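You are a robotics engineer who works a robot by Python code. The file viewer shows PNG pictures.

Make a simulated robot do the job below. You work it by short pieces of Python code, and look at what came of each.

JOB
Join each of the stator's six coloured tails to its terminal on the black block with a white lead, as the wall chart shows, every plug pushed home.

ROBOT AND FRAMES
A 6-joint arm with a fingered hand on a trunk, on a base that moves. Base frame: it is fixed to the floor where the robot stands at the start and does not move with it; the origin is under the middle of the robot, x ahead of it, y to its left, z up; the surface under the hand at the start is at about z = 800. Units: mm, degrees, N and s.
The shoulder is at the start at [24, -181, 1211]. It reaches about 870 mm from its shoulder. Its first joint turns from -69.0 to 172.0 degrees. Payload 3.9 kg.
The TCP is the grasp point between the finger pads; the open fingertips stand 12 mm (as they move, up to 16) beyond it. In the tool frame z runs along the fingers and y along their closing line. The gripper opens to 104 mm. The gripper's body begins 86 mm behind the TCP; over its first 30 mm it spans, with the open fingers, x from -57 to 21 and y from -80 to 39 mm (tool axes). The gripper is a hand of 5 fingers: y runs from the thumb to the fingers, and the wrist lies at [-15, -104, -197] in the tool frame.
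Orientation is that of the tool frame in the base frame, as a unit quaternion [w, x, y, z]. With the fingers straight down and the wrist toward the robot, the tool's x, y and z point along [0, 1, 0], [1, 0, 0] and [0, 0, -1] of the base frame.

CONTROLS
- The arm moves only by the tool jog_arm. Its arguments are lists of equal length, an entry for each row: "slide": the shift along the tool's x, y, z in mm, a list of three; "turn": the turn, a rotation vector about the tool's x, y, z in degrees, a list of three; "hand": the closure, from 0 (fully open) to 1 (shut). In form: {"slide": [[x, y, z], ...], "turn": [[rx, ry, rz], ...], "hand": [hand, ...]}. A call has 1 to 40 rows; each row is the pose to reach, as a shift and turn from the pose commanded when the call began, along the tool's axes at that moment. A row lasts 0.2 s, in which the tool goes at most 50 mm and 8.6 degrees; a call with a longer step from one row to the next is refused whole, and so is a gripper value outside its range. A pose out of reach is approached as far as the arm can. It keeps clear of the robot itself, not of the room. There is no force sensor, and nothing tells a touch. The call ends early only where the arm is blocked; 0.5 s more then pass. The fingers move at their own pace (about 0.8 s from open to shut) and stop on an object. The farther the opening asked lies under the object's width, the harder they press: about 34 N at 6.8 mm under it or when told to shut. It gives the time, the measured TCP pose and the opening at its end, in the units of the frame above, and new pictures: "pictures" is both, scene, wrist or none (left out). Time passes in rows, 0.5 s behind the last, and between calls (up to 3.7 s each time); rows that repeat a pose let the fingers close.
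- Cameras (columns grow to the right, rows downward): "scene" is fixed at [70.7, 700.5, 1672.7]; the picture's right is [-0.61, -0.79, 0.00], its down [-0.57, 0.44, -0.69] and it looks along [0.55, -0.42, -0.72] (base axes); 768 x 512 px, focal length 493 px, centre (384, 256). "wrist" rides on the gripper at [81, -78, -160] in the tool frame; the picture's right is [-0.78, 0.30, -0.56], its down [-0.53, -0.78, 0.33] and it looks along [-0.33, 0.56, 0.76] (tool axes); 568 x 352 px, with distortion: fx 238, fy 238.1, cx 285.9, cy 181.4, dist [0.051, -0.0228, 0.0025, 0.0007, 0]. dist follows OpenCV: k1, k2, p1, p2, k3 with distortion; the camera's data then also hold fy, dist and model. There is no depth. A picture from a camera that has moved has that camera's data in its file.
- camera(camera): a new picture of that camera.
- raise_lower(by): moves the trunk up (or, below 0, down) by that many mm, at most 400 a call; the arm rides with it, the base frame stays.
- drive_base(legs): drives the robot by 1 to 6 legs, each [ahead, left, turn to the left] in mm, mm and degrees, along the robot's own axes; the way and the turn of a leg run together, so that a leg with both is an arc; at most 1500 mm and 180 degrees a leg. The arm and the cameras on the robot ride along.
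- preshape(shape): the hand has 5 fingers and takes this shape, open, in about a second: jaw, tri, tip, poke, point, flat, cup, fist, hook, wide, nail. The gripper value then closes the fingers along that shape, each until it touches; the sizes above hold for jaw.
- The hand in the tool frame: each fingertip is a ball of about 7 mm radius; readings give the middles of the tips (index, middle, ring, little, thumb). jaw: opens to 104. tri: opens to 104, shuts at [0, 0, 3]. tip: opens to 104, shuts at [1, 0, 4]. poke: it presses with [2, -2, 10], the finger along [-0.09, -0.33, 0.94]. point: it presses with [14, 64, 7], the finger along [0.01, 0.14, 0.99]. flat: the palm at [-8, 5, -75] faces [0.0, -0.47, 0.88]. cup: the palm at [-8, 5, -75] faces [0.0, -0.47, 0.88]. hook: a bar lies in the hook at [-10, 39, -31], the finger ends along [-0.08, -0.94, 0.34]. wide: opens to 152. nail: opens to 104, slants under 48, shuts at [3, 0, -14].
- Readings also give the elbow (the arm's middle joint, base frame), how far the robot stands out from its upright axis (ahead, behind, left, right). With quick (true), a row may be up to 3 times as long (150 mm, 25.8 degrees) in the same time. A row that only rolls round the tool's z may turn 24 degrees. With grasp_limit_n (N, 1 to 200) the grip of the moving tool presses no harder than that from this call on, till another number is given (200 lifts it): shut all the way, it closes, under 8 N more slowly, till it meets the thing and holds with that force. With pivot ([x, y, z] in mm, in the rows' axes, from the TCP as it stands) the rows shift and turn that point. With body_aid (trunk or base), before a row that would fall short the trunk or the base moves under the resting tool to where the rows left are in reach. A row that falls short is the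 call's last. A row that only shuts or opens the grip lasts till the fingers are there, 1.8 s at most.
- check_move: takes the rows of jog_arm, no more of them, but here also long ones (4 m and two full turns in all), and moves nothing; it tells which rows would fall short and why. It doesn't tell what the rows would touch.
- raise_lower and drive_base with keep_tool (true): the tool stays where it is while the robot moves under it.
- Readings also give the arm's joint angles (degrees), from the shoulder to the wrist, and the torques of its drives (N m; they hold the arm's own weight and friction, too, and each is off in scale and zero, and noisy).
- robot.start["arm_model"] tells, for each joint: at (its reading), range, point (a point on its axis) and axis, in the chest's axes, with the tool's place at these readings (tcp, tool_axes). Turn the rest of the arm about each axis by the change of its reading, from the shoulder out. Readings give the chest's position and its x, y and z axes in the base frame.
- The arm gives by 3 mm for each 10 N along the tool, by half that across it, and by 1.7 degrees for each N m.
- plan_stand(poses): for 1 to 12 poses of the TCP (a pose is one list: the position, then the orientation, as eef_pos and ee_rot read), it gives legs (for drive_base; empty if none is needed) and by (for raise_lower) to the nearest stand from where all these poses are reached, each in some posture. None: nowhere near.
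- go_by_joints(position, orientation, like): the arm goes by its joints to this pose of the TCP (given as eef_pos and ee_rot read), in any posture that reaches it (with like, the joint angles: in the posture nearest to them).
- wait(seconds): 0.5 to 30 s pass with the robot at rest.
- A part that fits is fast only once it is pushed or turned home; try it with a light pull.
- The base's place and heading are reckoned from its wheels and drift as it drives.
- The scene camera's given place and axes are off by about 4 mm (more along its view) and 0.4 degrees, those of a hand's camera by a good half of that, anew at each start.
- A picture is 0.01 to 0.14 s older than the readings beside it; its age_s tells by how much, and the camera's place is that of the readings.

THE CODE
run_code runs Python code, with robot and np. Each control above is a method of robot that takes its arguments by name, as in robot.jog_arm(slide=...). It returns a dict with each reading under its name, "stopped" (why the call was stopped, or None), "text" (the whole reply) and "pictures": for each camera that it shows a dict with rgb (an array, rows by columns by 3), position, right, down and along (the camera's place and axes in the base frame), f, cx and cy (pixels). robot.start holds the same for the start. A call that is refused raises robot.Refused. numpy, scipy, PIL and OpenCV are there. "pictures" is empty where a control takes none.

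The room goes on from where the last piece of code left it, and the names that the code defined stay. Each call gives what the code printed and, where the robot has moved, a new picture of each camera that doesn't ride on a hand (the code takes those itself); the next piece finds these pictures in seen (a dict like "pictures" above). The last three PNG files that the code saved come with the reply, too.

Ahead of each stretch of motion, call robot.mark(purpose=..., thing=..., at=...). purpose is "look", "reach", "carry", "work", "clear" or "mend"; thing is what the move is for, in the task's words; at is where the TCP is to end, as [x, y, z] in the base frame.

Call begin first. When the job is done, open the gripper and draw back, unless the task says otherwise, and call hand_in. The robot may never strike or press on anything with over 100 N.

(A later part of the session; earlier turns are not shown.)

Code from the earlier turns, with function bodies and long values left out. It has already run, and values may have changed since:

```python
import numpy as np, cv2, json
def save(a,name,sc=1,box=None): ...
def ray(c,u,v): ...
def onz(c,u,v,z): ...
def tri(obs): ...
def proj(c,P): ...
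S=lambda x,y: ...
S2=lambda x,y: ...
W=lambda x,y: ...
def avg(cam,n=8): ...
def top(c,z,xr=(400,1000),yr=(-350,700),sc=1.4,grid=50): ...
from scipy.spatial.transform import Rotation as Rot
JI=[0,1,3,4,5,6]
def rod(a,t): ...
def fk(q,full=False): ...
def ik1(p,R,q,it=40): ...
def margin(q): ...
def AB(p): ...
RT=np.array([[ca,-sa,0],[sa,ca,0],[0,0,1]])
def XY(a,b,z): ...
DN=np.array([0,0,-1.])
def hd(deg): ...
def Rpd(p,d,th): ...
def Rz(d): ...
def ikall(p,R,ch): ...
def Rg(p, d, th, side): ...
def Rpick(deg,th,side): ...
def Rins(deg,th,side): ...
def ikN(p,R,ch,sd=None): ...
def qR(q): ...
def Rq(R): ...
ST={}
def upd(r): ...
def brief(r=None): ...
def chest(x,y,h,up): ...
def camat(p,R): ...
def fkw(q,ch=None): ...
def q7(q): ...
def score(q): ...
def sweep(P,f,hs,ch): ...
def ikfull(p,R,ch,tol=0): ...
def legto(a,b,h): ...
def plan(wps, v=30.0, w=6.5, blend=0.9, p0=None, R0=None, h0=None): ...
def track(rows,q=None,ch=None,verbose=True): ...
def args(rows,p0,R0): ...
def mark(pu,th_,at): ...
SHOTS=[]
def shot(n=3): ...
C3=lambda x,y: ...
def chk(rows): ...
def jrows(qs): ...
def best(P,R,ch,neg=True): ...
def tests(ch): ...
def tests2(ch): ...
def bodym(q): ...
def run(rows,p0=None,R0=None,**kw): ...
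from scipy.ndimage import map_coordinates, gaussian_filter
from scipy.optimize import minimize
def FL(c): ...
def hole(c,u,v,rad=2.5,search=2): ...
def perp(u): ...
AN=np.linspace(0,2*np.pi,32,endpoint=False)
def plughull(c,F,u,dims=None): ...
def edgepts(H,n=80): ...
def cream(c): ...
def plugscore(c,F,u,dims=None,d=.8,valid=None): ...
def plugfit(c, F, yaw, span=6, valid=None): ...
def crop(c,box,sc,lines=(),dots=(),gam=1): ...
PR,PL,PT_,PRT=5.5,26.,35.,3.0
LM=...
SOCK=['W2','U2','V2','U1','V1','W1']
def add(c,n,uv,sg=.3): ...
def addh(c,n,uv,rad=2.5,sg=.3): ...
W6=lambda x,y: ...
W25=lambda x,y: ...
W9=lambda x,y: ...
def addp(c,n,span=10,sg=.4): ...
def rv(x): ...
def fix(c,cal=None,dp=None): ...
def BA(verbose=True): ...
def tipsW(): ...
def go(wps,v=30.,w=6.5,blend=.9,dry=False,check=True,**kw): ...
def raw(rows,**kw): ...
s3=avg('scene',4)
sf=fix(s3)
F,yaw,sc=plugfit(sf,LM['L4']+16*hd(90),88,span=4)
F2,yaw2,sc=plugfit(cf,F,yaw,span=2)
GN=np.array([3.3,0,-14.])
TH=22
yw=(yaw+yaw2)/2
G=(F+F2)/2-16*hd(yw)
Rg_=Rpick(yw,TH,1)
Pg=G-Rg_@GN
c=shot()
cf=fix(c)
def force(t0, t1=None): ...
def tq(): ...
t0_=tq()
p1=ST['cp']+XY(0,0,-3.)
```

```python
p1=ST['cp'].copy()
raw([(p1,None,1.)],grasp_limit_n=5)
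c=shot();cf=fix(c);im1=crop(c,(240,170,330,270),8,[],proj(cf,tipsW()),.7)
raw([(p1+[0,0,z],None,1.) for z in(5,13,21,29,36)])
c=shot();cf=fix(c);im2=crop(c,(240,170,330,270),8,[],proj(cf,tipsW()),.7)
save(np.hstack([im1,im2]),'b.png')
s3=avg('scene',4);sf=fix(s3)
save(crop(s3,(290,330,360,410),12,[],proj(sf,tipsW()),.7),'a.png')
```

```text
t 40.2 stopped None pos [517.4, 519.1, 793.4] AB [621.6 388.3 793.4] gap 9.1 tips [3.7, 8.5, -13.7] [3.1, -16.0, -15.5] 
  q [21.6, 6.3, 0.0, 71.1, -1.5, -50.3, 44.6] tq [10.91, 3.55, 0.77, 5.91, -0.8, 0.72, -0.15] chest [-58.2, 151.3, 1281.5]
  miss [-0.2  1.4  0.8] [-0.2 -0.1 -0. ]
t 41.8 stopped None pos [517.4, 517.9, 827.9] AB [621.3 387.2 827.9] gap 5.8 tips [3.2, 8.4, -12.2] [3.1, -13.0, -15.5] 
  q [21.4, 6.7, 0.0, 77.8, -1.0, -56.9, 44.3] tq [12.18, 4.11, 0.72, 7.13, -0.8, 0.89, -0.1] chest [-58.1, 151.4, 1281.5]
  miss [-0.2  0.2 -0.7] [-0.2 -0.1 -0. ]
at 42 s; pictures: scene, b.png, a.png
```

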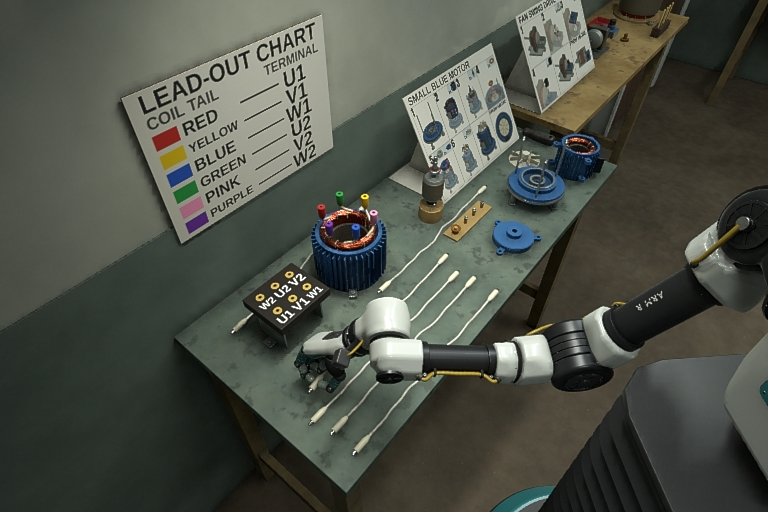

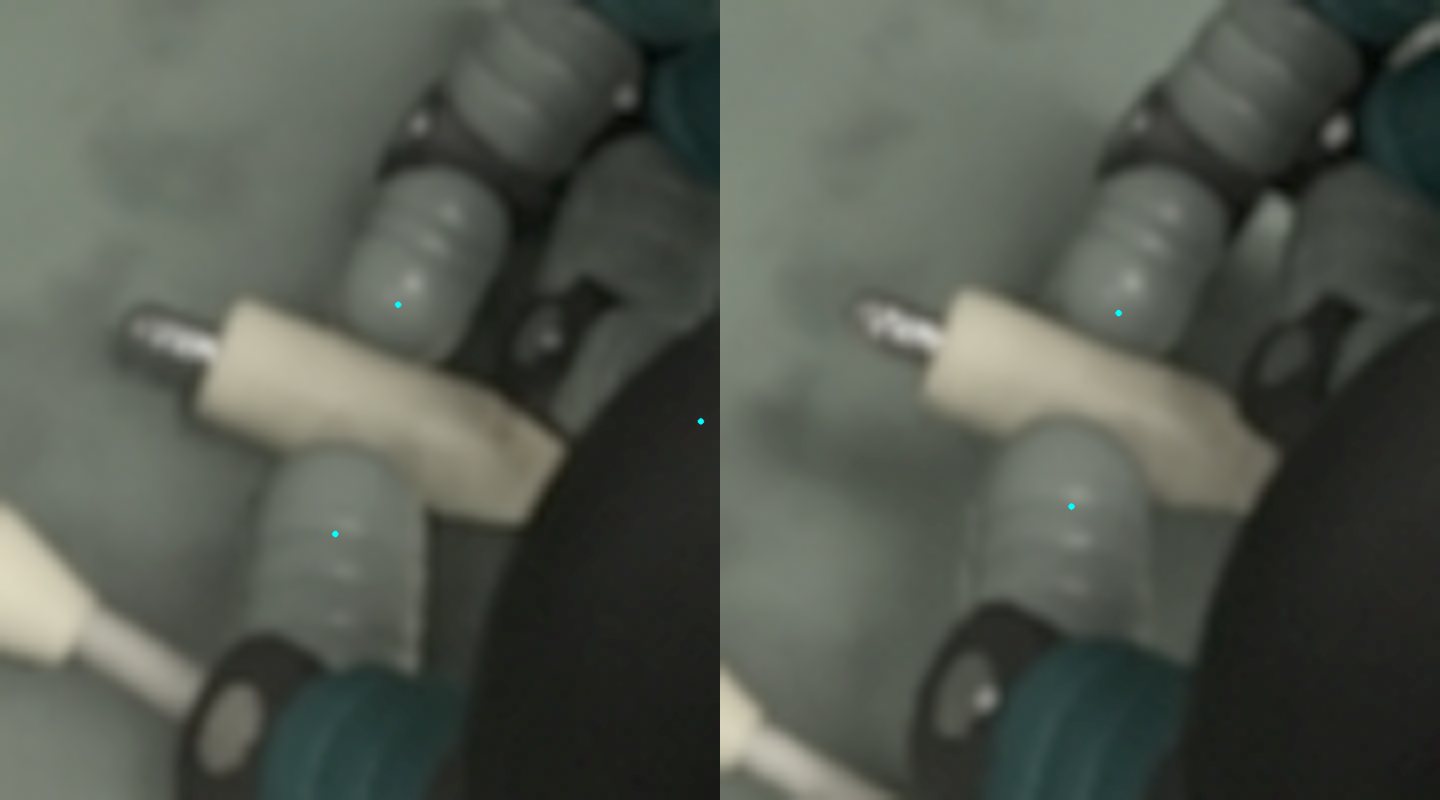

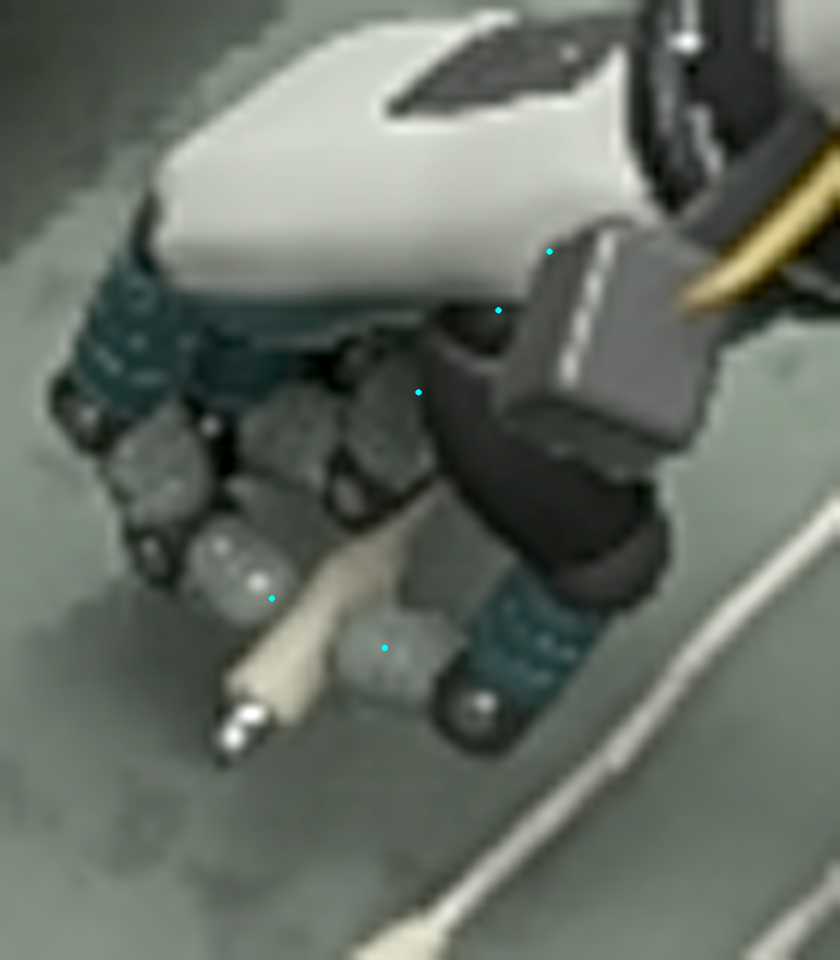

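```python
PINR,PINL=2.75,9.
def pinhull(c,F,u):
    a,b=perp(u);cir=np.cos(AN)[:,None]*a+np.sin(AN)[:,None]*b
    P=np.vstack([F+PINR*cir]+[F+u*(PINL-PINR+PINR*np.sin(t))+PINR*np.cos(t)*cir for t in(0,.5,1,1.4)])
    return cv2.convexHull(proj(c,P).astype(np.float32))[:,0]
def occl(c,cf,balls):
    H,W_=c['rgb'].shape[:2];m=np.ones((H,W_),np.float32)
    for P,r in balls:
        uv=proj(cf,P)[0];d=np.linalg.norm(P-cf['position']);cv2.circle(m,(int(uv[0]*16),int(uv[1]*16)),int(16*r*cf['f']/d),0,-1,cv2.LINE_8,4)
    return m
def toolpose(x,side):
    # x: grip point on the axis (3), pitch (deg from tool x), skew (deg toward y), 
    t,k=np.radians(x[3]),np.radians(x[4]);u=np.array([side*np.cos(t)*np.cos(k),np.sin(k),np.sin(t)*np.cos(k)]);return np.array(x[:3]),u
def inhand(c,sc_,x0,side,prior=None,useS=True):
    cf=fix(c);p,R=c['p'],c['R'];T=np.array(c['tips'])@R.T+p
    cams=[(cf,occl(c,cf,[(T[4],9.5),(T[0],6.)]+[(R@np.array([-9,6,-29.5])+p,10)]),1.)]
    if sc_ is not None and useS:
        sf=fix(sc_);cams.append((sf,occl(sc_,sf,[(T[4],8.),(T[0],7.)]),.5))
    x0=np.array(x0,float);sg=np.array(prior if prior is not None else [4,3,4,10,10.])
    def f(x,d):
        F,u=toolpose(x,side);F=R@F+p;u=R@u
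        return -sum(w_*plugscore(k,F,u,d=d,valid=m) for k,m,w_ in cams)+.5*(((x-x0)/sg)**2).sum()
    x=x0.copy()
    for d in(1.6,.9):
        x=minimize(f,x,args=(d,),method='Nelder-Mead',options=dict(initial_simplex=x+np.vstack([np.zeros(5),np.diag([1,1,1,4,4.])]),xatol=.02,fatol=.005,maxiter=1500)).x
    F,u=toolpose(x,side);print('face',F,'pitch',round(x[3],1),'skew',round(x[4],1),'score',round(-f(x,.9),1),'pin tip',F+PINL*u)
    return x
def showin(c,sc_,x,side,name='a.png',extra=()):
    F,u=toolpose(x,side);F=c['R']@F+c['p'];u=c['R']@u;ims=[]
    for k,hw,z in[(c,50,8),(sc_,25,16)]:
        if k is None:continue
        kf=fix(k);m=proj(kf,F-8*u)[0].round().astype(int);x0=int(np.clip(m[0]-hw,0,k['rgb'].shape[1]-2*hw));y0=int(np.clip(m[1]-hw,0,k['rgb'].shape[0]-2*hw))
        ims.append(crop(k,(x0,y0,x0+2*hw,y0+2*hw),z,[plughull(kf,F,u),pinhull(kf,F,u)],proj(kf,extra) if len(extra) else [],.75))
    save(np.hstack(ims),name)
u0=np.array([np.cos(np.radians(22)),0,np.sin(np.radians(22))]);d0=np.array([-u0[2],0,u0[0]])
x0=np.r_[GN+[0,-2,0]+16*u0+1.5*d0,22,0];print(x0)
xa=inhand(SHOTS[-2],None,x0,1)
xh=inhand(SHOTS[-1],s3,x0,1);showin(SHOTS[-1],s3,xh,1)
```

```text
[17.6 -2.  -6.6 22.   0. ]
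face [14.8 -0.6 -3.2] pitch 14.4 skew -2.0 score 32.6 pin tip [23.5 -0.9 -0.9]
face [15.5  0.1 -4.8] pitch 7.9 skew -3.7 score 51.2 pin tip [24.4 -0.5 -3.5]
at 42 s; pictures: a.png
```

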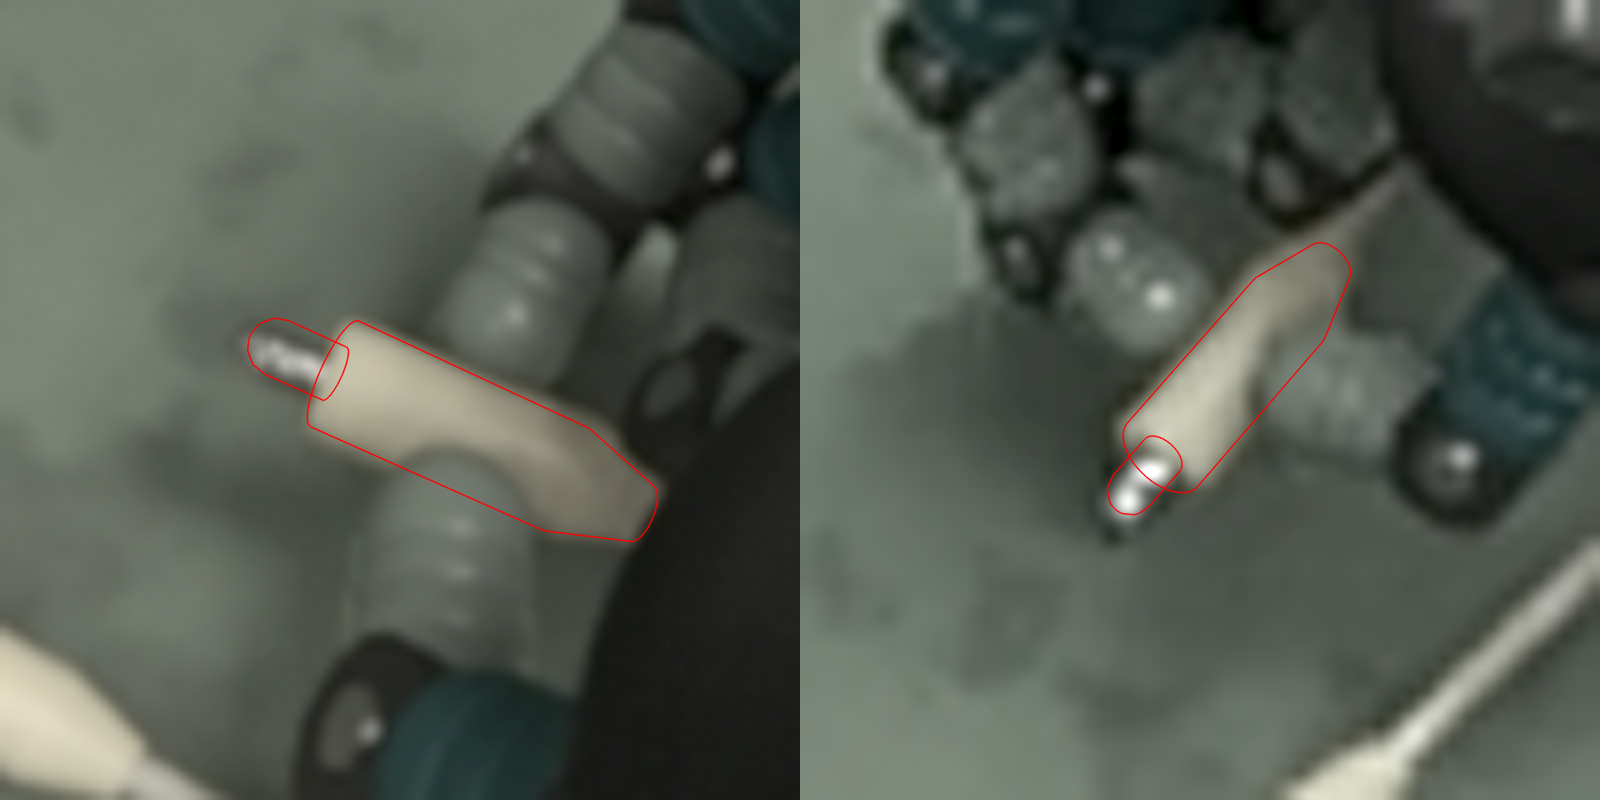

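```python
PINL=10.
def upright(x,side,h):
    # tool orientation that holds the plug axis straight down, the hand pointing along azimuth h
    F,u=toolpose(x,side);d=np.array([0,0,1.])-u*u[2];d/=np.linalg.norm(d)
    A=np.stack([u,d,np.cross(u,d)],1);B=np.stack([DN,hd(h),np.cross(DN,hd(h))],1);return B@A.T
def over(x,side,R,P,dz):
    F,u=toolpose(x,side);return np.array(P)+[0,0,dz]-R@(F+PINL*u)
from scipy.spatial.transform import Slerp
def mid(R0,R1,t): return Slerp([0,1],Rot.from_matrix([R0,R1]))(t).as_matrix()
xh0=xh.copy();xh0[3]=12;xh0[4]=-2
Ri=upright(xh0,1,-30);Pi=over(xh0,1,Ri,LM['V2'],55)
mark('carry','white lead plug to terminal V2',over(xh0,1,Ri,LM['V2'],0))
go([(XY(635,365,890),mid(ST['cR'],Ri,.2),1.),(XY(720,305,975),mid(ST['cR'],Ri,.7),1.),(Pi,Ri,1.)],v=24,w=5.5)
c=shot();s3=avg('scene',4);save(c['rgb'],'b.png',2.5)
xh=inhand(c,s3,xh0,1);showin(c,s3,xh,1)
```

```text
rows 23 err 0 maxstep 6.8 margin [ 87.8  27.5  49.6  97.3  49.2 127.8] min|q6| 25.0 minq4 52.0 end [ 31.9  18.5  51.6 -66.7 -25.1   4.5]
t 47.4 stopped None pos [741.0, 438.5, 978.6] AB [821.1 259.1 978.6] gap 5.8 tips [3.2, 8.4, -12.2] [3.1, -13.0, -15.5] 
  q [31.4, 18.5, 0.0, 53.1, -65.2, -25.2, 2.6] tq [14.01, 7.89, 0.59, 7.19, -0.33, 0.21, -0.07] chest [-56.7, 152.1, 1281.9]
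  miss [-0.   1.3  0.4] [-0.3 -0.   0.4]
face [15.2 -0.2 -1. ] pitch 10.8 skew -4.9 score 23.7 pin tip [25.  -1.1  0.9]
at 47 s; pictures: scene, b.png, a.png
```

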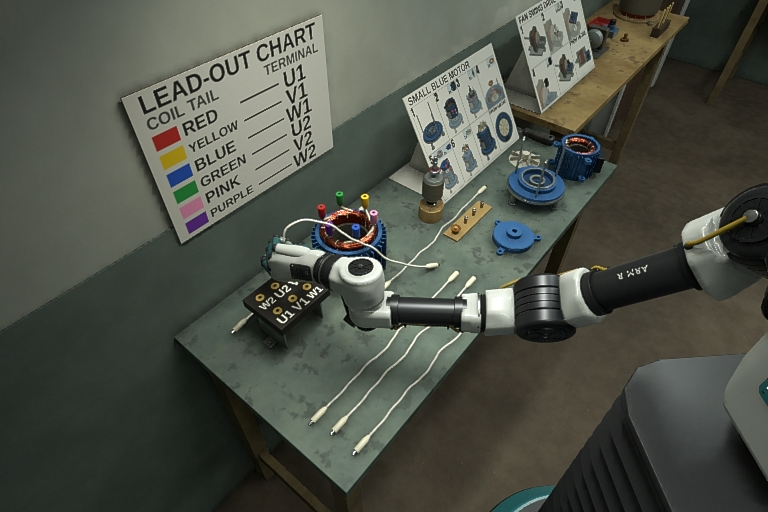

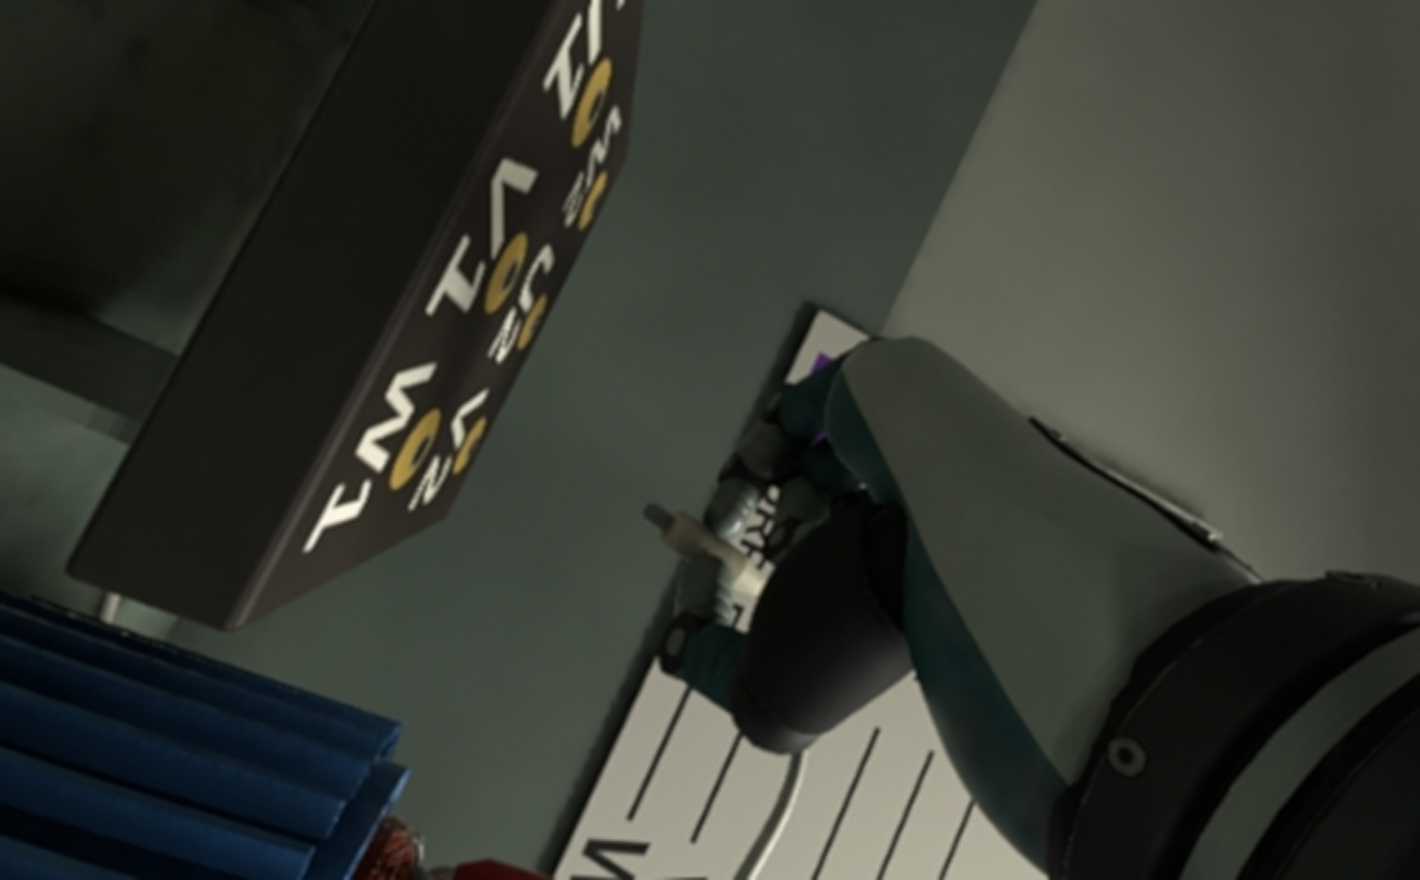

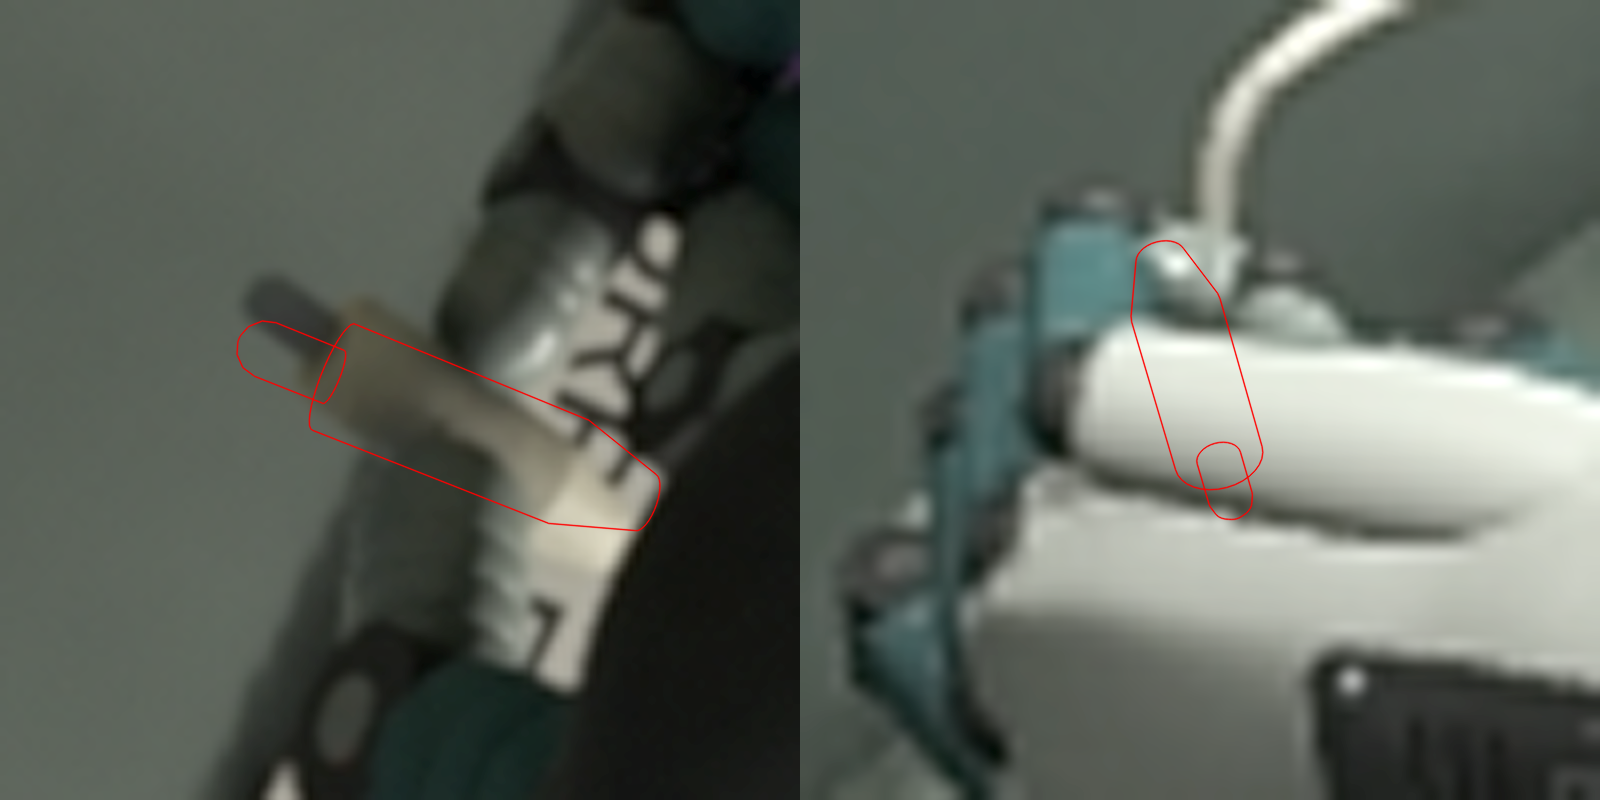

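```python
cH=SHOTS[-1];cf=fix(cH)
im0=crop(cH,(240,180,320,260),8,gam=.6)
save(crop(cH,(140,15,260,205),7,[proj(cf,[LM[n]+3*np.array([np.cos(t),np.sin(t),0]) for t in AN]) for n in SOCK],gam=.6),'b.png')
raw([(ST['cp'],None,1.)]*2,grasp_limit_n=12)
c=shot(6)
save(np.hstack([im0,crop(c,(240,180,320,260),8,gam=.6)]),'a.png')
```

```text
t 48.1 stopped None pos [741.1, 438.3, 978.3] AB [821.2 258.9 978.3] gap 4.5 tips [4.3, 7.6, -13.0] [3.1, -13.0, -15.5] 
  q [31.4, 18.5, 0.0, 53.0, -65.2, -25.2, 2.6] tq [14.42, 7.39, 0.79, 7.26, -0.38, 0.27, 0.01] chest [-56.7, 152.1, 1281.9]
  miss [0.1 1.1 0.1] [-0.3  0.1  0.2]
at 48 s; pictures: scene, b.png, a.png
```

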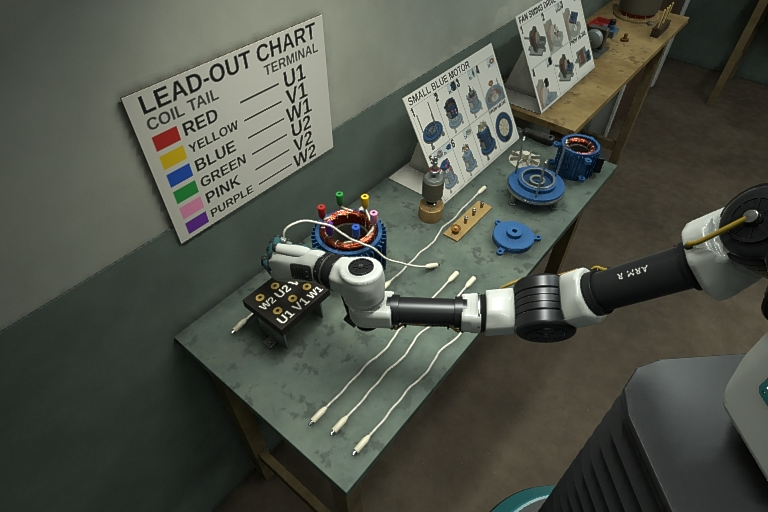

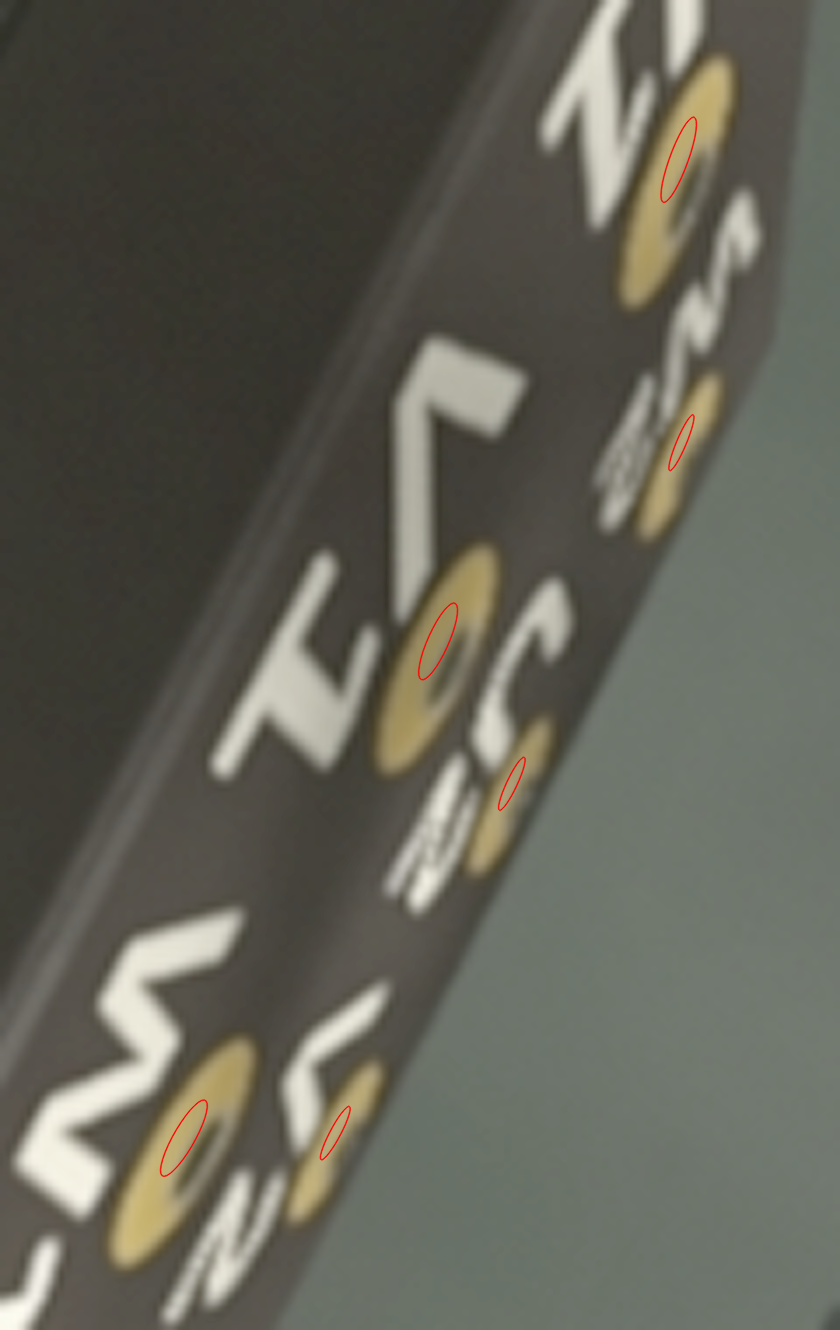

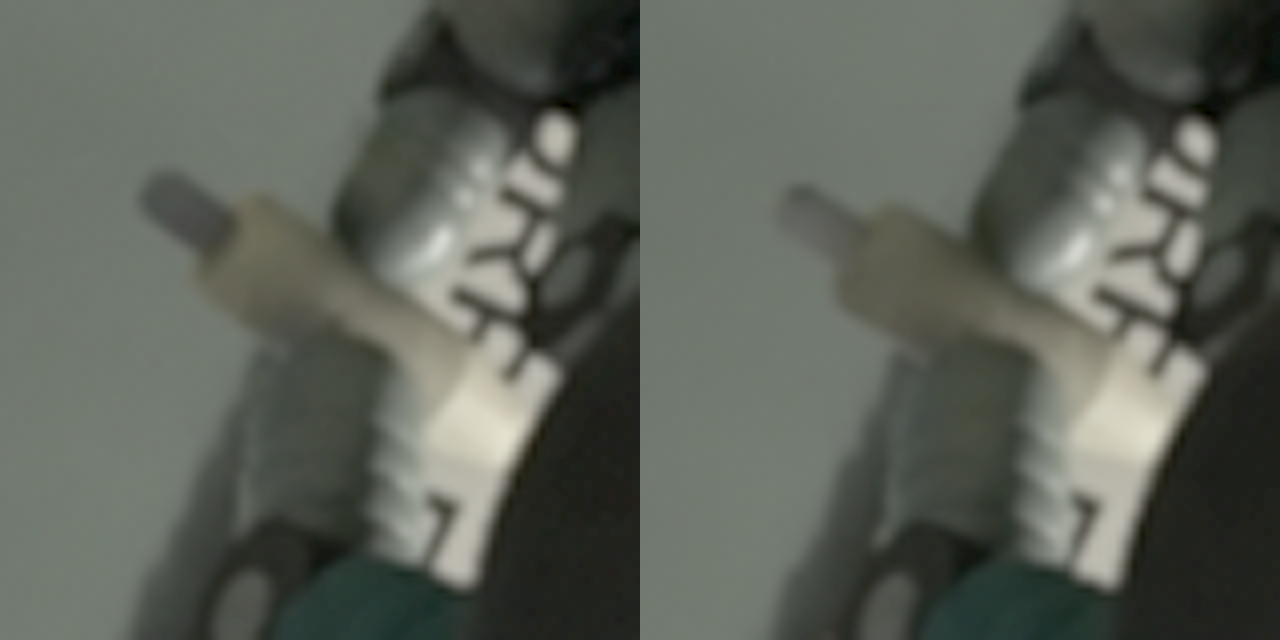

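```python
C7=lambda x,y:(140+(x+.5)/7-.5,15+(y+.5)/7-.5)
for n,xy in[('U1',(695,206)),('V1',(455,677)),('W1',(202,1166)),('W2',(693,465)),('U2',(523,805)),('V2',(348,1150))]:add(cH,n,C7(*xy),.5)
import inspect
BA()
cf=fix(cH,dp=cH['dp'])
save(crop(cH,(140,15,260,205),7,[proj(cf,[LM[n]+r_*np.array([np.cos(t),np.sin(t),0])-[0,0,dz] for t in AN]) for n in SOCK for r_,dz in((3,0),(9,.7))],gam=.6),'b.png')
```

```text
he [1.35, -0.4, -1.9, -0.42, -0.02, -0.18] [0.48, 0.82, 0.9, 0.1, 0.1, 0.1] sc [-1.21, 0.75, 0.4, -0.17, 0.23, -0.02] {0: [2.25, 1.3, -0.1], 1: [1.99, -0.46, -0.08], 2: [3.49, 0.16, -0.11]}
 cam scene None rms 0.09 worst L5 0.34 [0.0, 0.0, -0.0, -0.0, 0.0, -0.0]
 cam 0 None rms 0.15 worst L5 0.64 [0.01, 0.0, 0.01, 0.0, -0.01, -0.0]
 cam 1 None rms 0.08 worst L5 0.2 [-0.03, 0.03, -0.03, 0.02, 0.03, 0.0]
 cam 1 None rms 0.08 worst L2 0.18 [0.04, -0.03, 0.04, -0.0, -0.0, -0.01]
 cam 3 2 rms 0.07 worst L3 0.16 [-0.23, -0.19, -0.06, -0.03, 0.05, -0.01]
 cam 2 0 rms 0.06 worst L3 0.08 [0.01, 0.0, -0.0, 0.0, -0.0, 0.0]
 cam None 3 rms 0.07 worst L4 0.13 [0.22, 0.14, 0.06, 0.0, -0.03, 0.02]
 cam None 10 rms 0.25 worst U1 0.49 [-0.01, 0.04, -0.02, -0.02, -0.01, -0.0]
   L1 [488.8 407.9 808.3] [1.  1.1 1. ]
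   L2 [543.9 406.4 808.3] [0.9 1.  0.9]
   L3 [584.9 416.9 808.2] [0.8 0.9 0.9]
   L4 [622.3 384.4 808.3] [0.9 0.9 0.9]
   L5 [690.   97.4 808.4] [1.2 1.1 1. ]
   L6 [860.1 379.2 808.3] [1.5 1.2 1. ]
   R1 [485.1 -34.8 808.2] [1.6 1.3 1. ]
   R2 [545.7 -36.9 808.2] [1.5 1.3 1. ]
   R3 [585.6 -26.4 808.3] [1.5 1.3 1. ]
   R4 [636.5 -58.7 808.3] [1.5 1.3 1. ]
   R5 [ 704.4 -343.5  808.3] [2.5 2.5 1. ]
   U1 [763.  342.  900.6] [0.8 0.8 0.5]
   U2 [815.  302.2 900.6] [0.9 0.8 0.5]
   V1 [763.1 302.  900.6] [0.8 0.8 0.5]
   V2 [815.1 262.2 900.5] [0.9 0.9 0.5]
   W1 [763.2 262.1 900.5] [0.9 0.8 0.5]
   W2 [814.9 342.2 900.6] [0.9 0.8 0.5]
   blue [742.3 130.7 985.3] [1.1 1.  0.8]
   green [840.8  74.  985.3] [1.2 1.1 0.8]
   pink [742.3  73.9 985.3] [1.2 1.  0.8]
   purple [791.6 159.3 985.3] [1.1 1.  0.8]
   red [840.8 130.8 985.3] [1.2 1.  0.8]
   yellow [791.6  45.5 985.3] [1.3 1.1 0.8]
at 48 s; pictures: b.png
```

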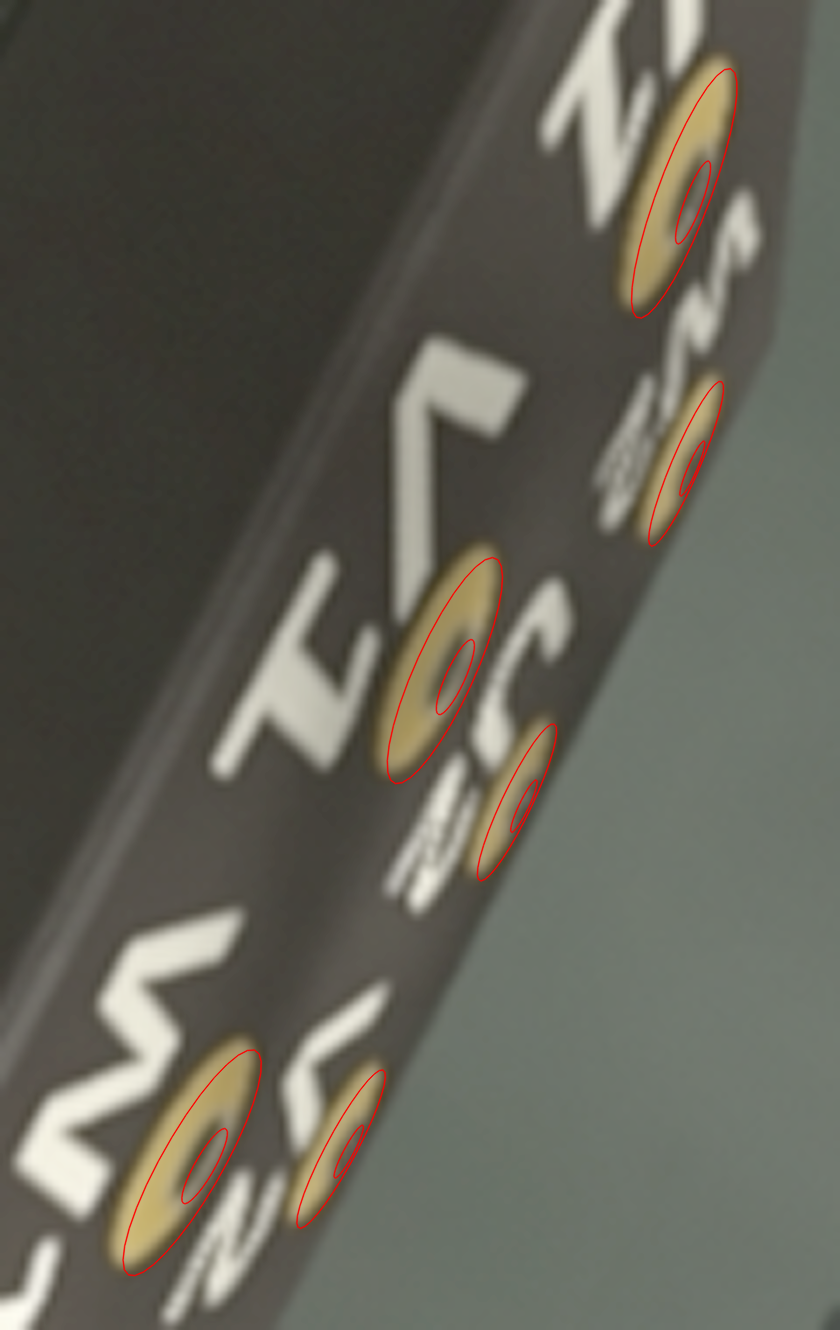

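```python
c=SHOTS[-1];c8=avg('wrist',12);c['rgb']=c8['rgb'];c['fl']=c8['fl']
def zoom(c,box,sc,gain=2.,gam=.7,lines=(),dots=(),off=0):
    f=FL(c)[box[1]:box[3],box[0]:box[2]];f=cv2.resize(f,None,fx=sc,fy=sc,interpolation=cv2.INTER_CUBIC)
    im=(255*np.clip((f-off)*gain/255,0,1)**gam).astype(np.uint8)
    T=lambda p:np.round(((np.array(p)-box[:2]+.5)*sc-.5)*16).astype(np.int32)
    for L in lines:cv2.polylines(im,[T(L)],True,(255,0,0),1,cv2.LINE_AA,4)
    for d in dots:cv2.circle(im,tuple(int(x) for x in T(d)),40,(0,255,255),-1,cv2.LINE_AA,4)
    return im
save(zoom(c,(250,192,320,247),20,2.6,1.,off=25),'a.png')
cf=fix(c);tc=c['R'].T@(cf['position']-c['p']);print('camera in tool',tc)
for k in(SHOTS[8],SHOTS[9]):
    print(k['id'],k['tips'][0],k['tips'][4])
k=SHOTS[7];F,yaw,sc=plugfit(fix(k),XY(620,400.5,808.3),97,span=2);print(AB(F),yaw,sc,k['R'].T@(F-k['p']))
```

```text
camera in tool [  81.4  -78.6 -160. ]
8 [3.7, 8.5, -13.7] [3.1, -16.0, -15.5]
9 [3.2, 8.4, -12.2] [3.1, -13.0, -15.5]
[619.8 400.8 808.3] 96.07184741699514 45.190277 [17.   0.8 -7.4]
at 48 s; pictures: a.png
```

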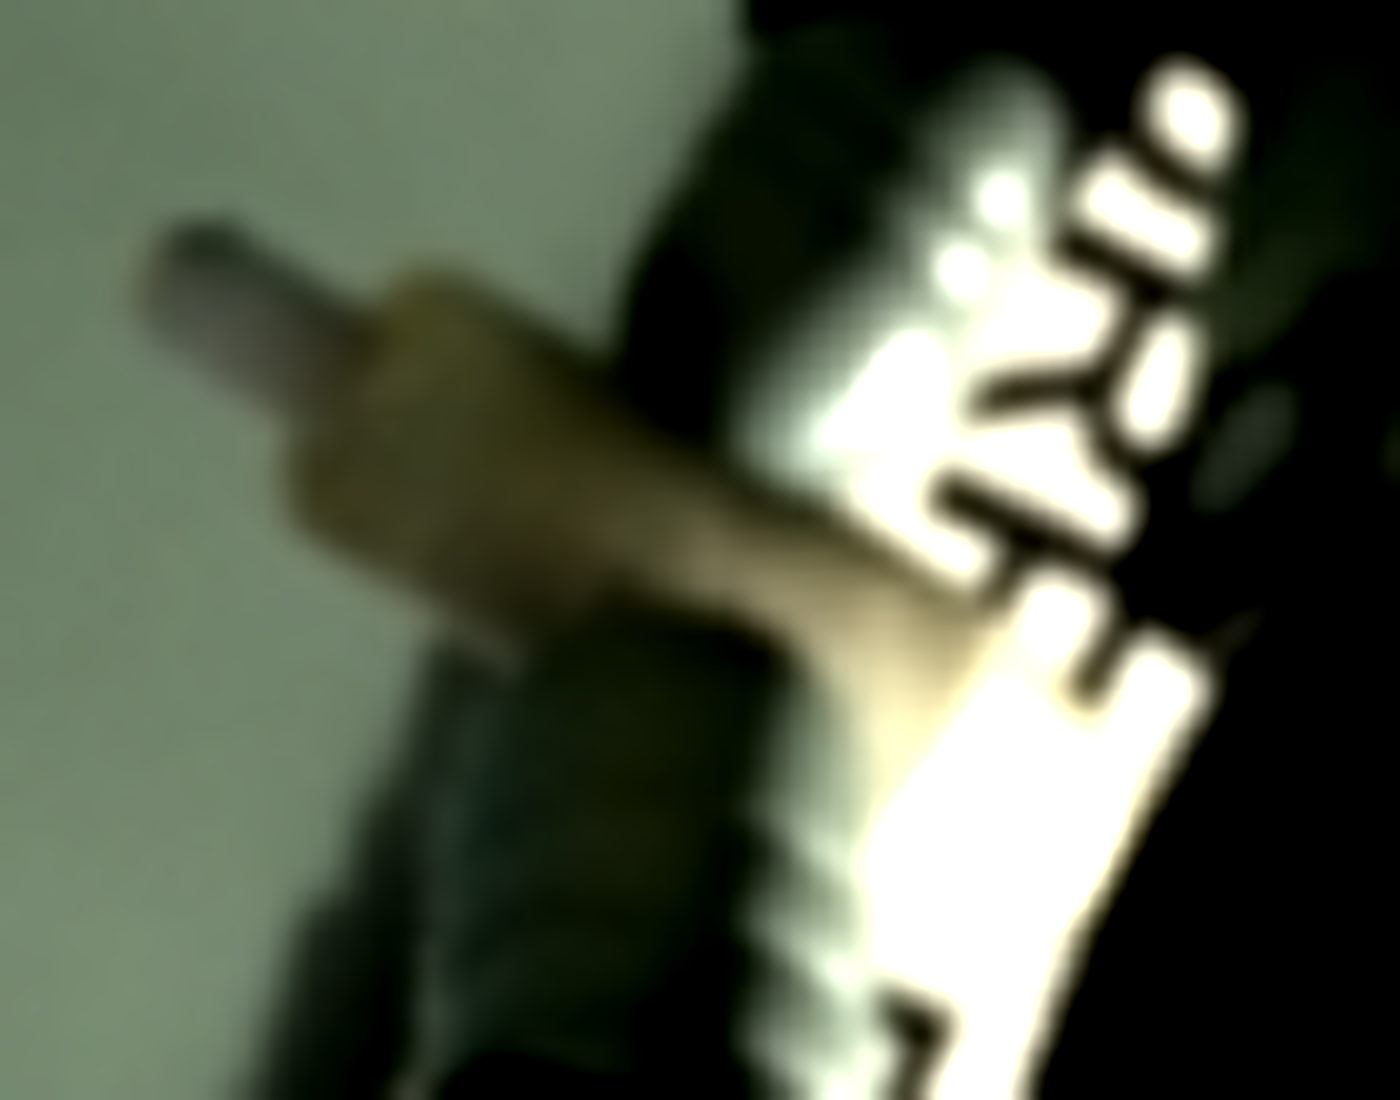

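```python
def colsamp(f,q): return np.stack([map_coordinates(f[...,i],[q[:,1],q[:,0]],order=1,mode='nearest') for i in range(3)],1)
def logim(c):
    if 'lg' not in c:
        L=np.log(gaussian_filter(FL(c),(.4,.4,0))+12);m=L.mean(2,keepdims=True);c['lg']=m+3*(L-m)
    return c['lg']
def inside(H,q): return np.array([cv2.pointPolygonTest(H.reshape(-1,1,2).astype(np.float32),(float(x),float(y)),True) for x,y in q])
def outline(cf,F,u):
    # edge samples with fixed count: body sides, face rim, pin sides and tip
    v=F-cf['position'];v/=np.linalg.norm(v);n=np.cross(u,v);n/=np.linalg.norm(n);m=np.cross(n,u);P=[];N=[]
    sgn=-1 if m@v<0 else 1;m=m*sgn   # m points away from the camera
    for s_ in(-1,1):
        for t in np.arange(1.5,PL,1.):P.append(F-u*t+s_*PR*n);N.append(s_*n)
        for t in np.arange(PL+1,PT_-1,1.):P.append(F-u*t+s_*(PR+(PRT-PR)*(t-PL)/(PT_-PL))*n);N.append(s_*n)
        for t in np.arange(2.5,PINL-2,.6):P.append(F+u*t+s_*PINR*n);N.append(s_*n)
        far=1 if u@v<0 else -1
        for a in np.radians([15,25,35,45]):P.append(F+PR*(s_*np.cos(a)*n+far*np.sin(a)*m));N.append(s_*np.cos(a)*n*abs(u@v)+np.sin(a)*u)
    w_=np.cross(v,n);w_*=np.sign(w_@u)
    for a in np.radians(np.arange(-70,71,14)):d=np.cos(a)*w_+np.sin(a)*n;P.append(F+u*(PINL-PINR)+PINR*d);N.append(d)
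    P=np.array(P);N=np.array(N);p=proj(cf,P);q=proj(cf,P+.3*N/np.linalg.norm(N,axis=1)[:,None])-p
    return p,q/np.linalg.norm(q,axis=1)[:,None]
def escore(c,cf,F,u,valid,d=.8):
    p,n=outline(cf,F,u);L=logim(c);e=np.linalg.norm(colsamp(L,p-d*n)-colsamp(L,p+d*n),axis=1)
    return (np.sqrt(e+.02)*map_coordinates(valid,[p[:,1],p[:,0]],order=1,mode='nearest')).sum()
def handmask(c):
    cf=fix(c);p,R=c['p'],c['R'];W_=lambda x:R@np.array(x,float)+p
    return occl(c,cf,[(W_([3,-13,-15]),8.5),(W_([3,-19,-17]),9),(W_([4,-48,-62]),17),(W_([4,-47,-75]),21),(W_([-9,6,-29.5]),9)])
def gpose(x,side):
    # x: y and z of the axis at the pinch (tool x=3), distance to the face, pitch, skew
    t,k=np.radians(x[3]),np.radians(x[4]);u=np.array([side*np.cos(t)*np.cos(k),np.sin(k),np.sin(t)*np.cos(k)])
    return np.r_[np.array([3.,x[0],x[1]])+x[2]*u,x[3],x[4]]
def fit1(c,x0,free,side=1,sg=None):
    cf=fix(c);m=handmask(c);x0=np.array(x0,float);free=list(free)
    def full(y):x=x0.copy();x[free]=y;return x
    def f(y,d):
        x=full(y);F,u=toolpose(gpose(x,side),side)
        return -escore(c,cf,c['R']@F+c['p'],c['R']@u,m,d)+(0 if sg is None else .5*(((x-x0)/sg)**2).sum())
    y=x0[free];st=np.array([1,1,1,4,4.])[free]
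    for d in(1.5,.8):y=minimize(f,y,args=(d,),method='Nelder-Mead',options=dict(initial_simplex=y+np.vstack([0*st,np.diag(st)*d/1.5]),xatol=.02,fatol=.005)).x
    return full(y),-f(y,.8)
for z in(-14,-11,-8):
  for t in(-10,-5,0,5,10,15,20):
    x,sc=fit1(c,[-2+(z+11)*.5,z,14,t,t*.6],[0,2,4]);F,u=toolpose(gpose(x,1),1);print(x,round(sc,1),F+PINL*u)
```

```text
[ -3.8 -14.   19.7 -10.   -5.1] 50.5 [ 32.1  -6.5 -19.1]
[ -3.7 -14.   18.3  -5.   -2.6] 52.3 [ 31.2  -5.  -16.5]
[ -3.8 -14.   17.9   0.   -0. ] 52.9 [ 30.9  -3.8 -14. ]
[ -3.8 -14.   17.4   5.    2.9] 53.0 [ 30.2  -2.5 -11.6]
[ -3.8 -14.   17.4  10.    5.1] 52.3 [29.9 -1.3 -9.3]
[ -3.7 -14.   17.4  15.    7.4] 51.5 [29.3 -0.2 -7. ]
[ -3.9 -14.   17.6  20.   10.2] 51.7 [28.5  1.  -4.7]
[ -2.  -11.   18.4 -10.   -5.5] 51.3 [ 30.9  -4.8 -15.9]
[ -2.1 -11.   17.6  -5.   -3.1] 52.3 [ 30.5  -3.5 -13.4]
[ -2.1 -11.   17.    0.   -0.5] 53.3 [ 30.   -2.3 -11. ]
[ -2.1 -11.   16.5   5.    2.4] 53.5 [29.4 -1.  -8.7]
[ -2.2 -11.   16.   10.    5.3] 53.3 [28.5  0.1 -6.5]
[ -2.2 -11.   16.2  15.    7.6] 52.8 [28.1  1.3 -4.3]
[ -2.2 -11.   16.3  20.   10.2] 52.8 [27.4  2.4 -2.1]
[ -0.3  -8.   17.4 -10.   -6.1] 52.0 [ 29.8  -3.2 -12.7]
[-0.5 -8.  16.2 -5.  -2.9] 52.7 [ 29.1  -1.8 -10.3]
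[-0.5 -8.  15.7  0.  -0.5] 53.9 [28.7 -0.7 -8. ]
[-0.5 -8.  15.4  5.   2. ] 53.8 [28.3  0.4 -5.8]
[-0.6 -8.  15.2 10.   4.8] 53.9 [27.8  1.5 -3.6]
[-0.5 -8.  15.2 15.   7.2] 53.3 [27.1  2.6 -1.5]
[-0.6 -8.  15.2 20.   9.7] 53.3 [26.3  3.7  0.5]
at 48 s; pictures: none, as the robot has not moved
```

```python
xg,sc=fit1(SHOTS[-1],[-2.4,-11.5,17,2,0],[0,1,2,3,4],sg=np.array([.7,1.5,5,5,3.]));print(xg,sc)
def pintip(xg,side):
    F,u=toolpose(gpose(xg,side),side);return F+PINL*u
def Rup(xg,side,h,tilt):
    x=gpose(xg,side);x[3]+=tilt;return upright(x,side,h)
def rebase(k=.7):
    ST['cp']=ST['cp']+k*(ST['p']-ST['cp']);ST['cR']=mid(ST['cR'],ST['R'],k*.7)
def pinerr(xg,side,n): return AB(ST['p']+ST['R']@pintip(xg,side)-LM[n])
rebase()
Ri=Rup(xg,1,-30,3);Pi=LM['V2']+[0,0,3]-Ri@pintip(xg,1)
go([(Pi+[0,0,14],Ri,1.,15),(Pi,None,1.,6)],w=4)
print('pin',pinerr(xg,1,'V2'));c=shot(6);save(c['rgb'],'b.png',2)
x2,sc=fit1(c,xg,[0,1,2,3,4],sg=np.array([.7,1.5,5,5,3.]));print(x2,sc,pintip(x2,1),pintip(xg,1))
```

```text
[ -2.3 -11.3  16.6   1.9   0.9] 53.480861541600184
rows 8 err 0 maxstep 13.0 margin [ 97.7  41.5  32.9  57.1  89.9 131.2] min|q6| 23.0 minq4 35.0 end [  34.8   20.5   34.9 -106.9  -23.5   40.8]
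t 50.3 stopped None pos [747.9, 439.9, 932.1] AB [828.1 258.9 932.1] gap 4.5 tips [4.3, 7.6, -13.0] [3.1, -13.0, -15.5] 
  q [34.3, 20.5, 0.0, 36.0, -105.7, -23.5, 39.3] tq [14.81, 7.79, 0.49, 6.66, 0.21, -0.58, 0.09] chest [-56.6, 152.0, 1281.9]
  miss [ 0.4  1.2 -0. ] [-0.2 -0.1  0.1]
pin [0.7 1.  3. ]
[ -2.1 -12.   12.6   2.6  -0.2] 31.93601554233066 [ 25.5  -2.2 -11. ] [ 29.6  -1.9 -10.4]
at 50 s; pictures: scene, b.png
```

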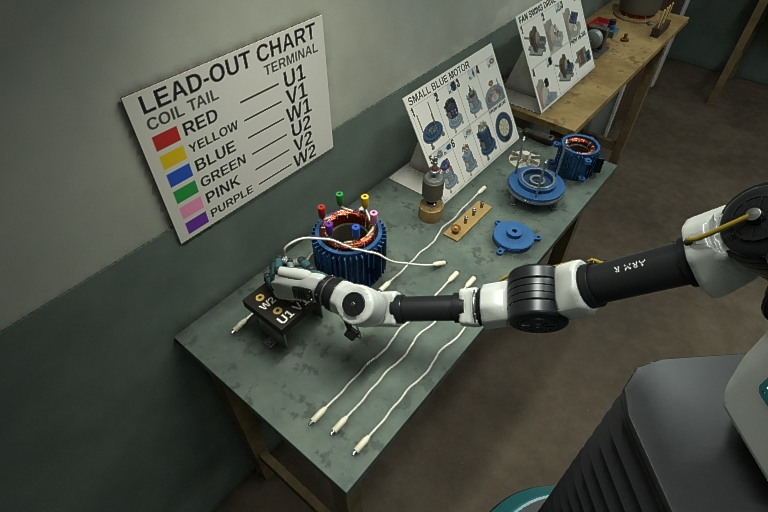

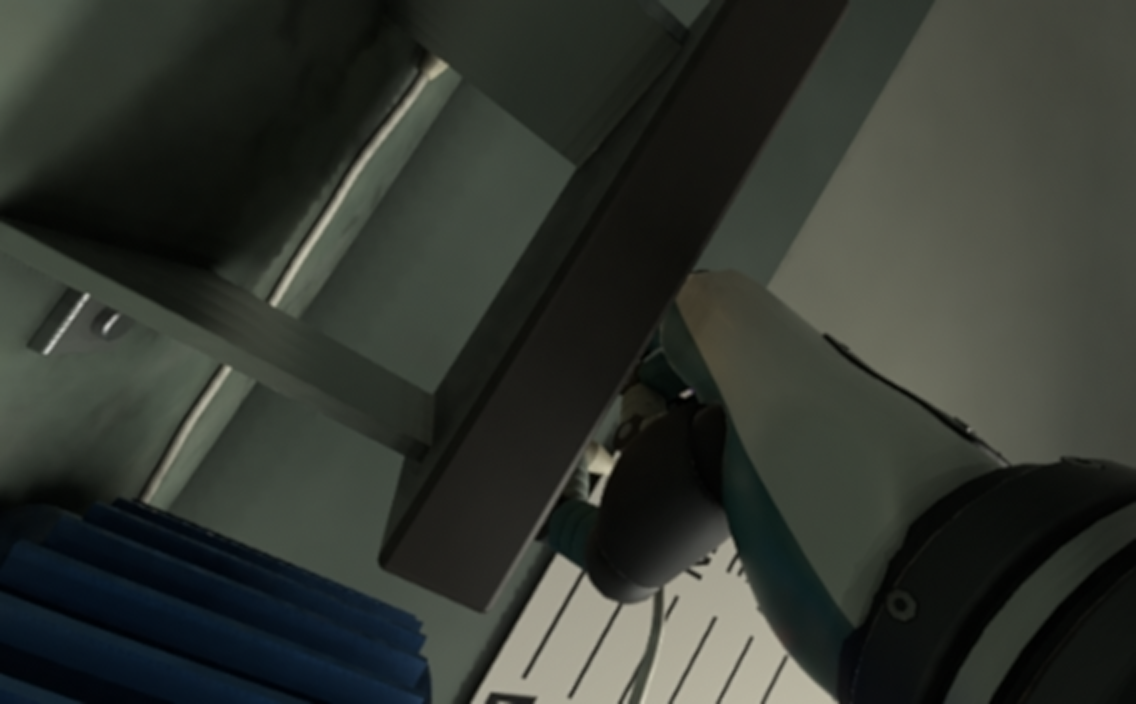

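```python
mark('work','press the plug into terminal V2',LM['V2']+[0,0,-11]-Ri@pintip(xg,1))
t0_=tq();p1=ST['cp']+XY(-.7,-1.,0)
raw([(p1+[0,0,-z],None,1.) for z in(1,3,5,7,8)])
print('pin',pinerr(xg,1,'V2'),'F',force(t0_))
```

```text
t 51.9 stopped None pos [747.2, 438.7, 926.5] AB [827.2 257.9 926.5] gap 4.6 tips [4.3, 7.6, -13.0] [0.7, -12.7, -15.3] 
  q [34.7, 20.6, 0.0, 34.2, -108.9, -23.8, 42.8] tq [12.53, 7.4, 0.74, 4.73, 0.67, -0.02, 0.07] chest [-57.9, 151.9, 1281.2]
  miss [0.2 1.2 2.4] [-0.1 -0.2  0.2]
pin [-0.2 -0.  -2.7] F [-2.6  0.4  4.5]
at 52 s; pictures: scene
```

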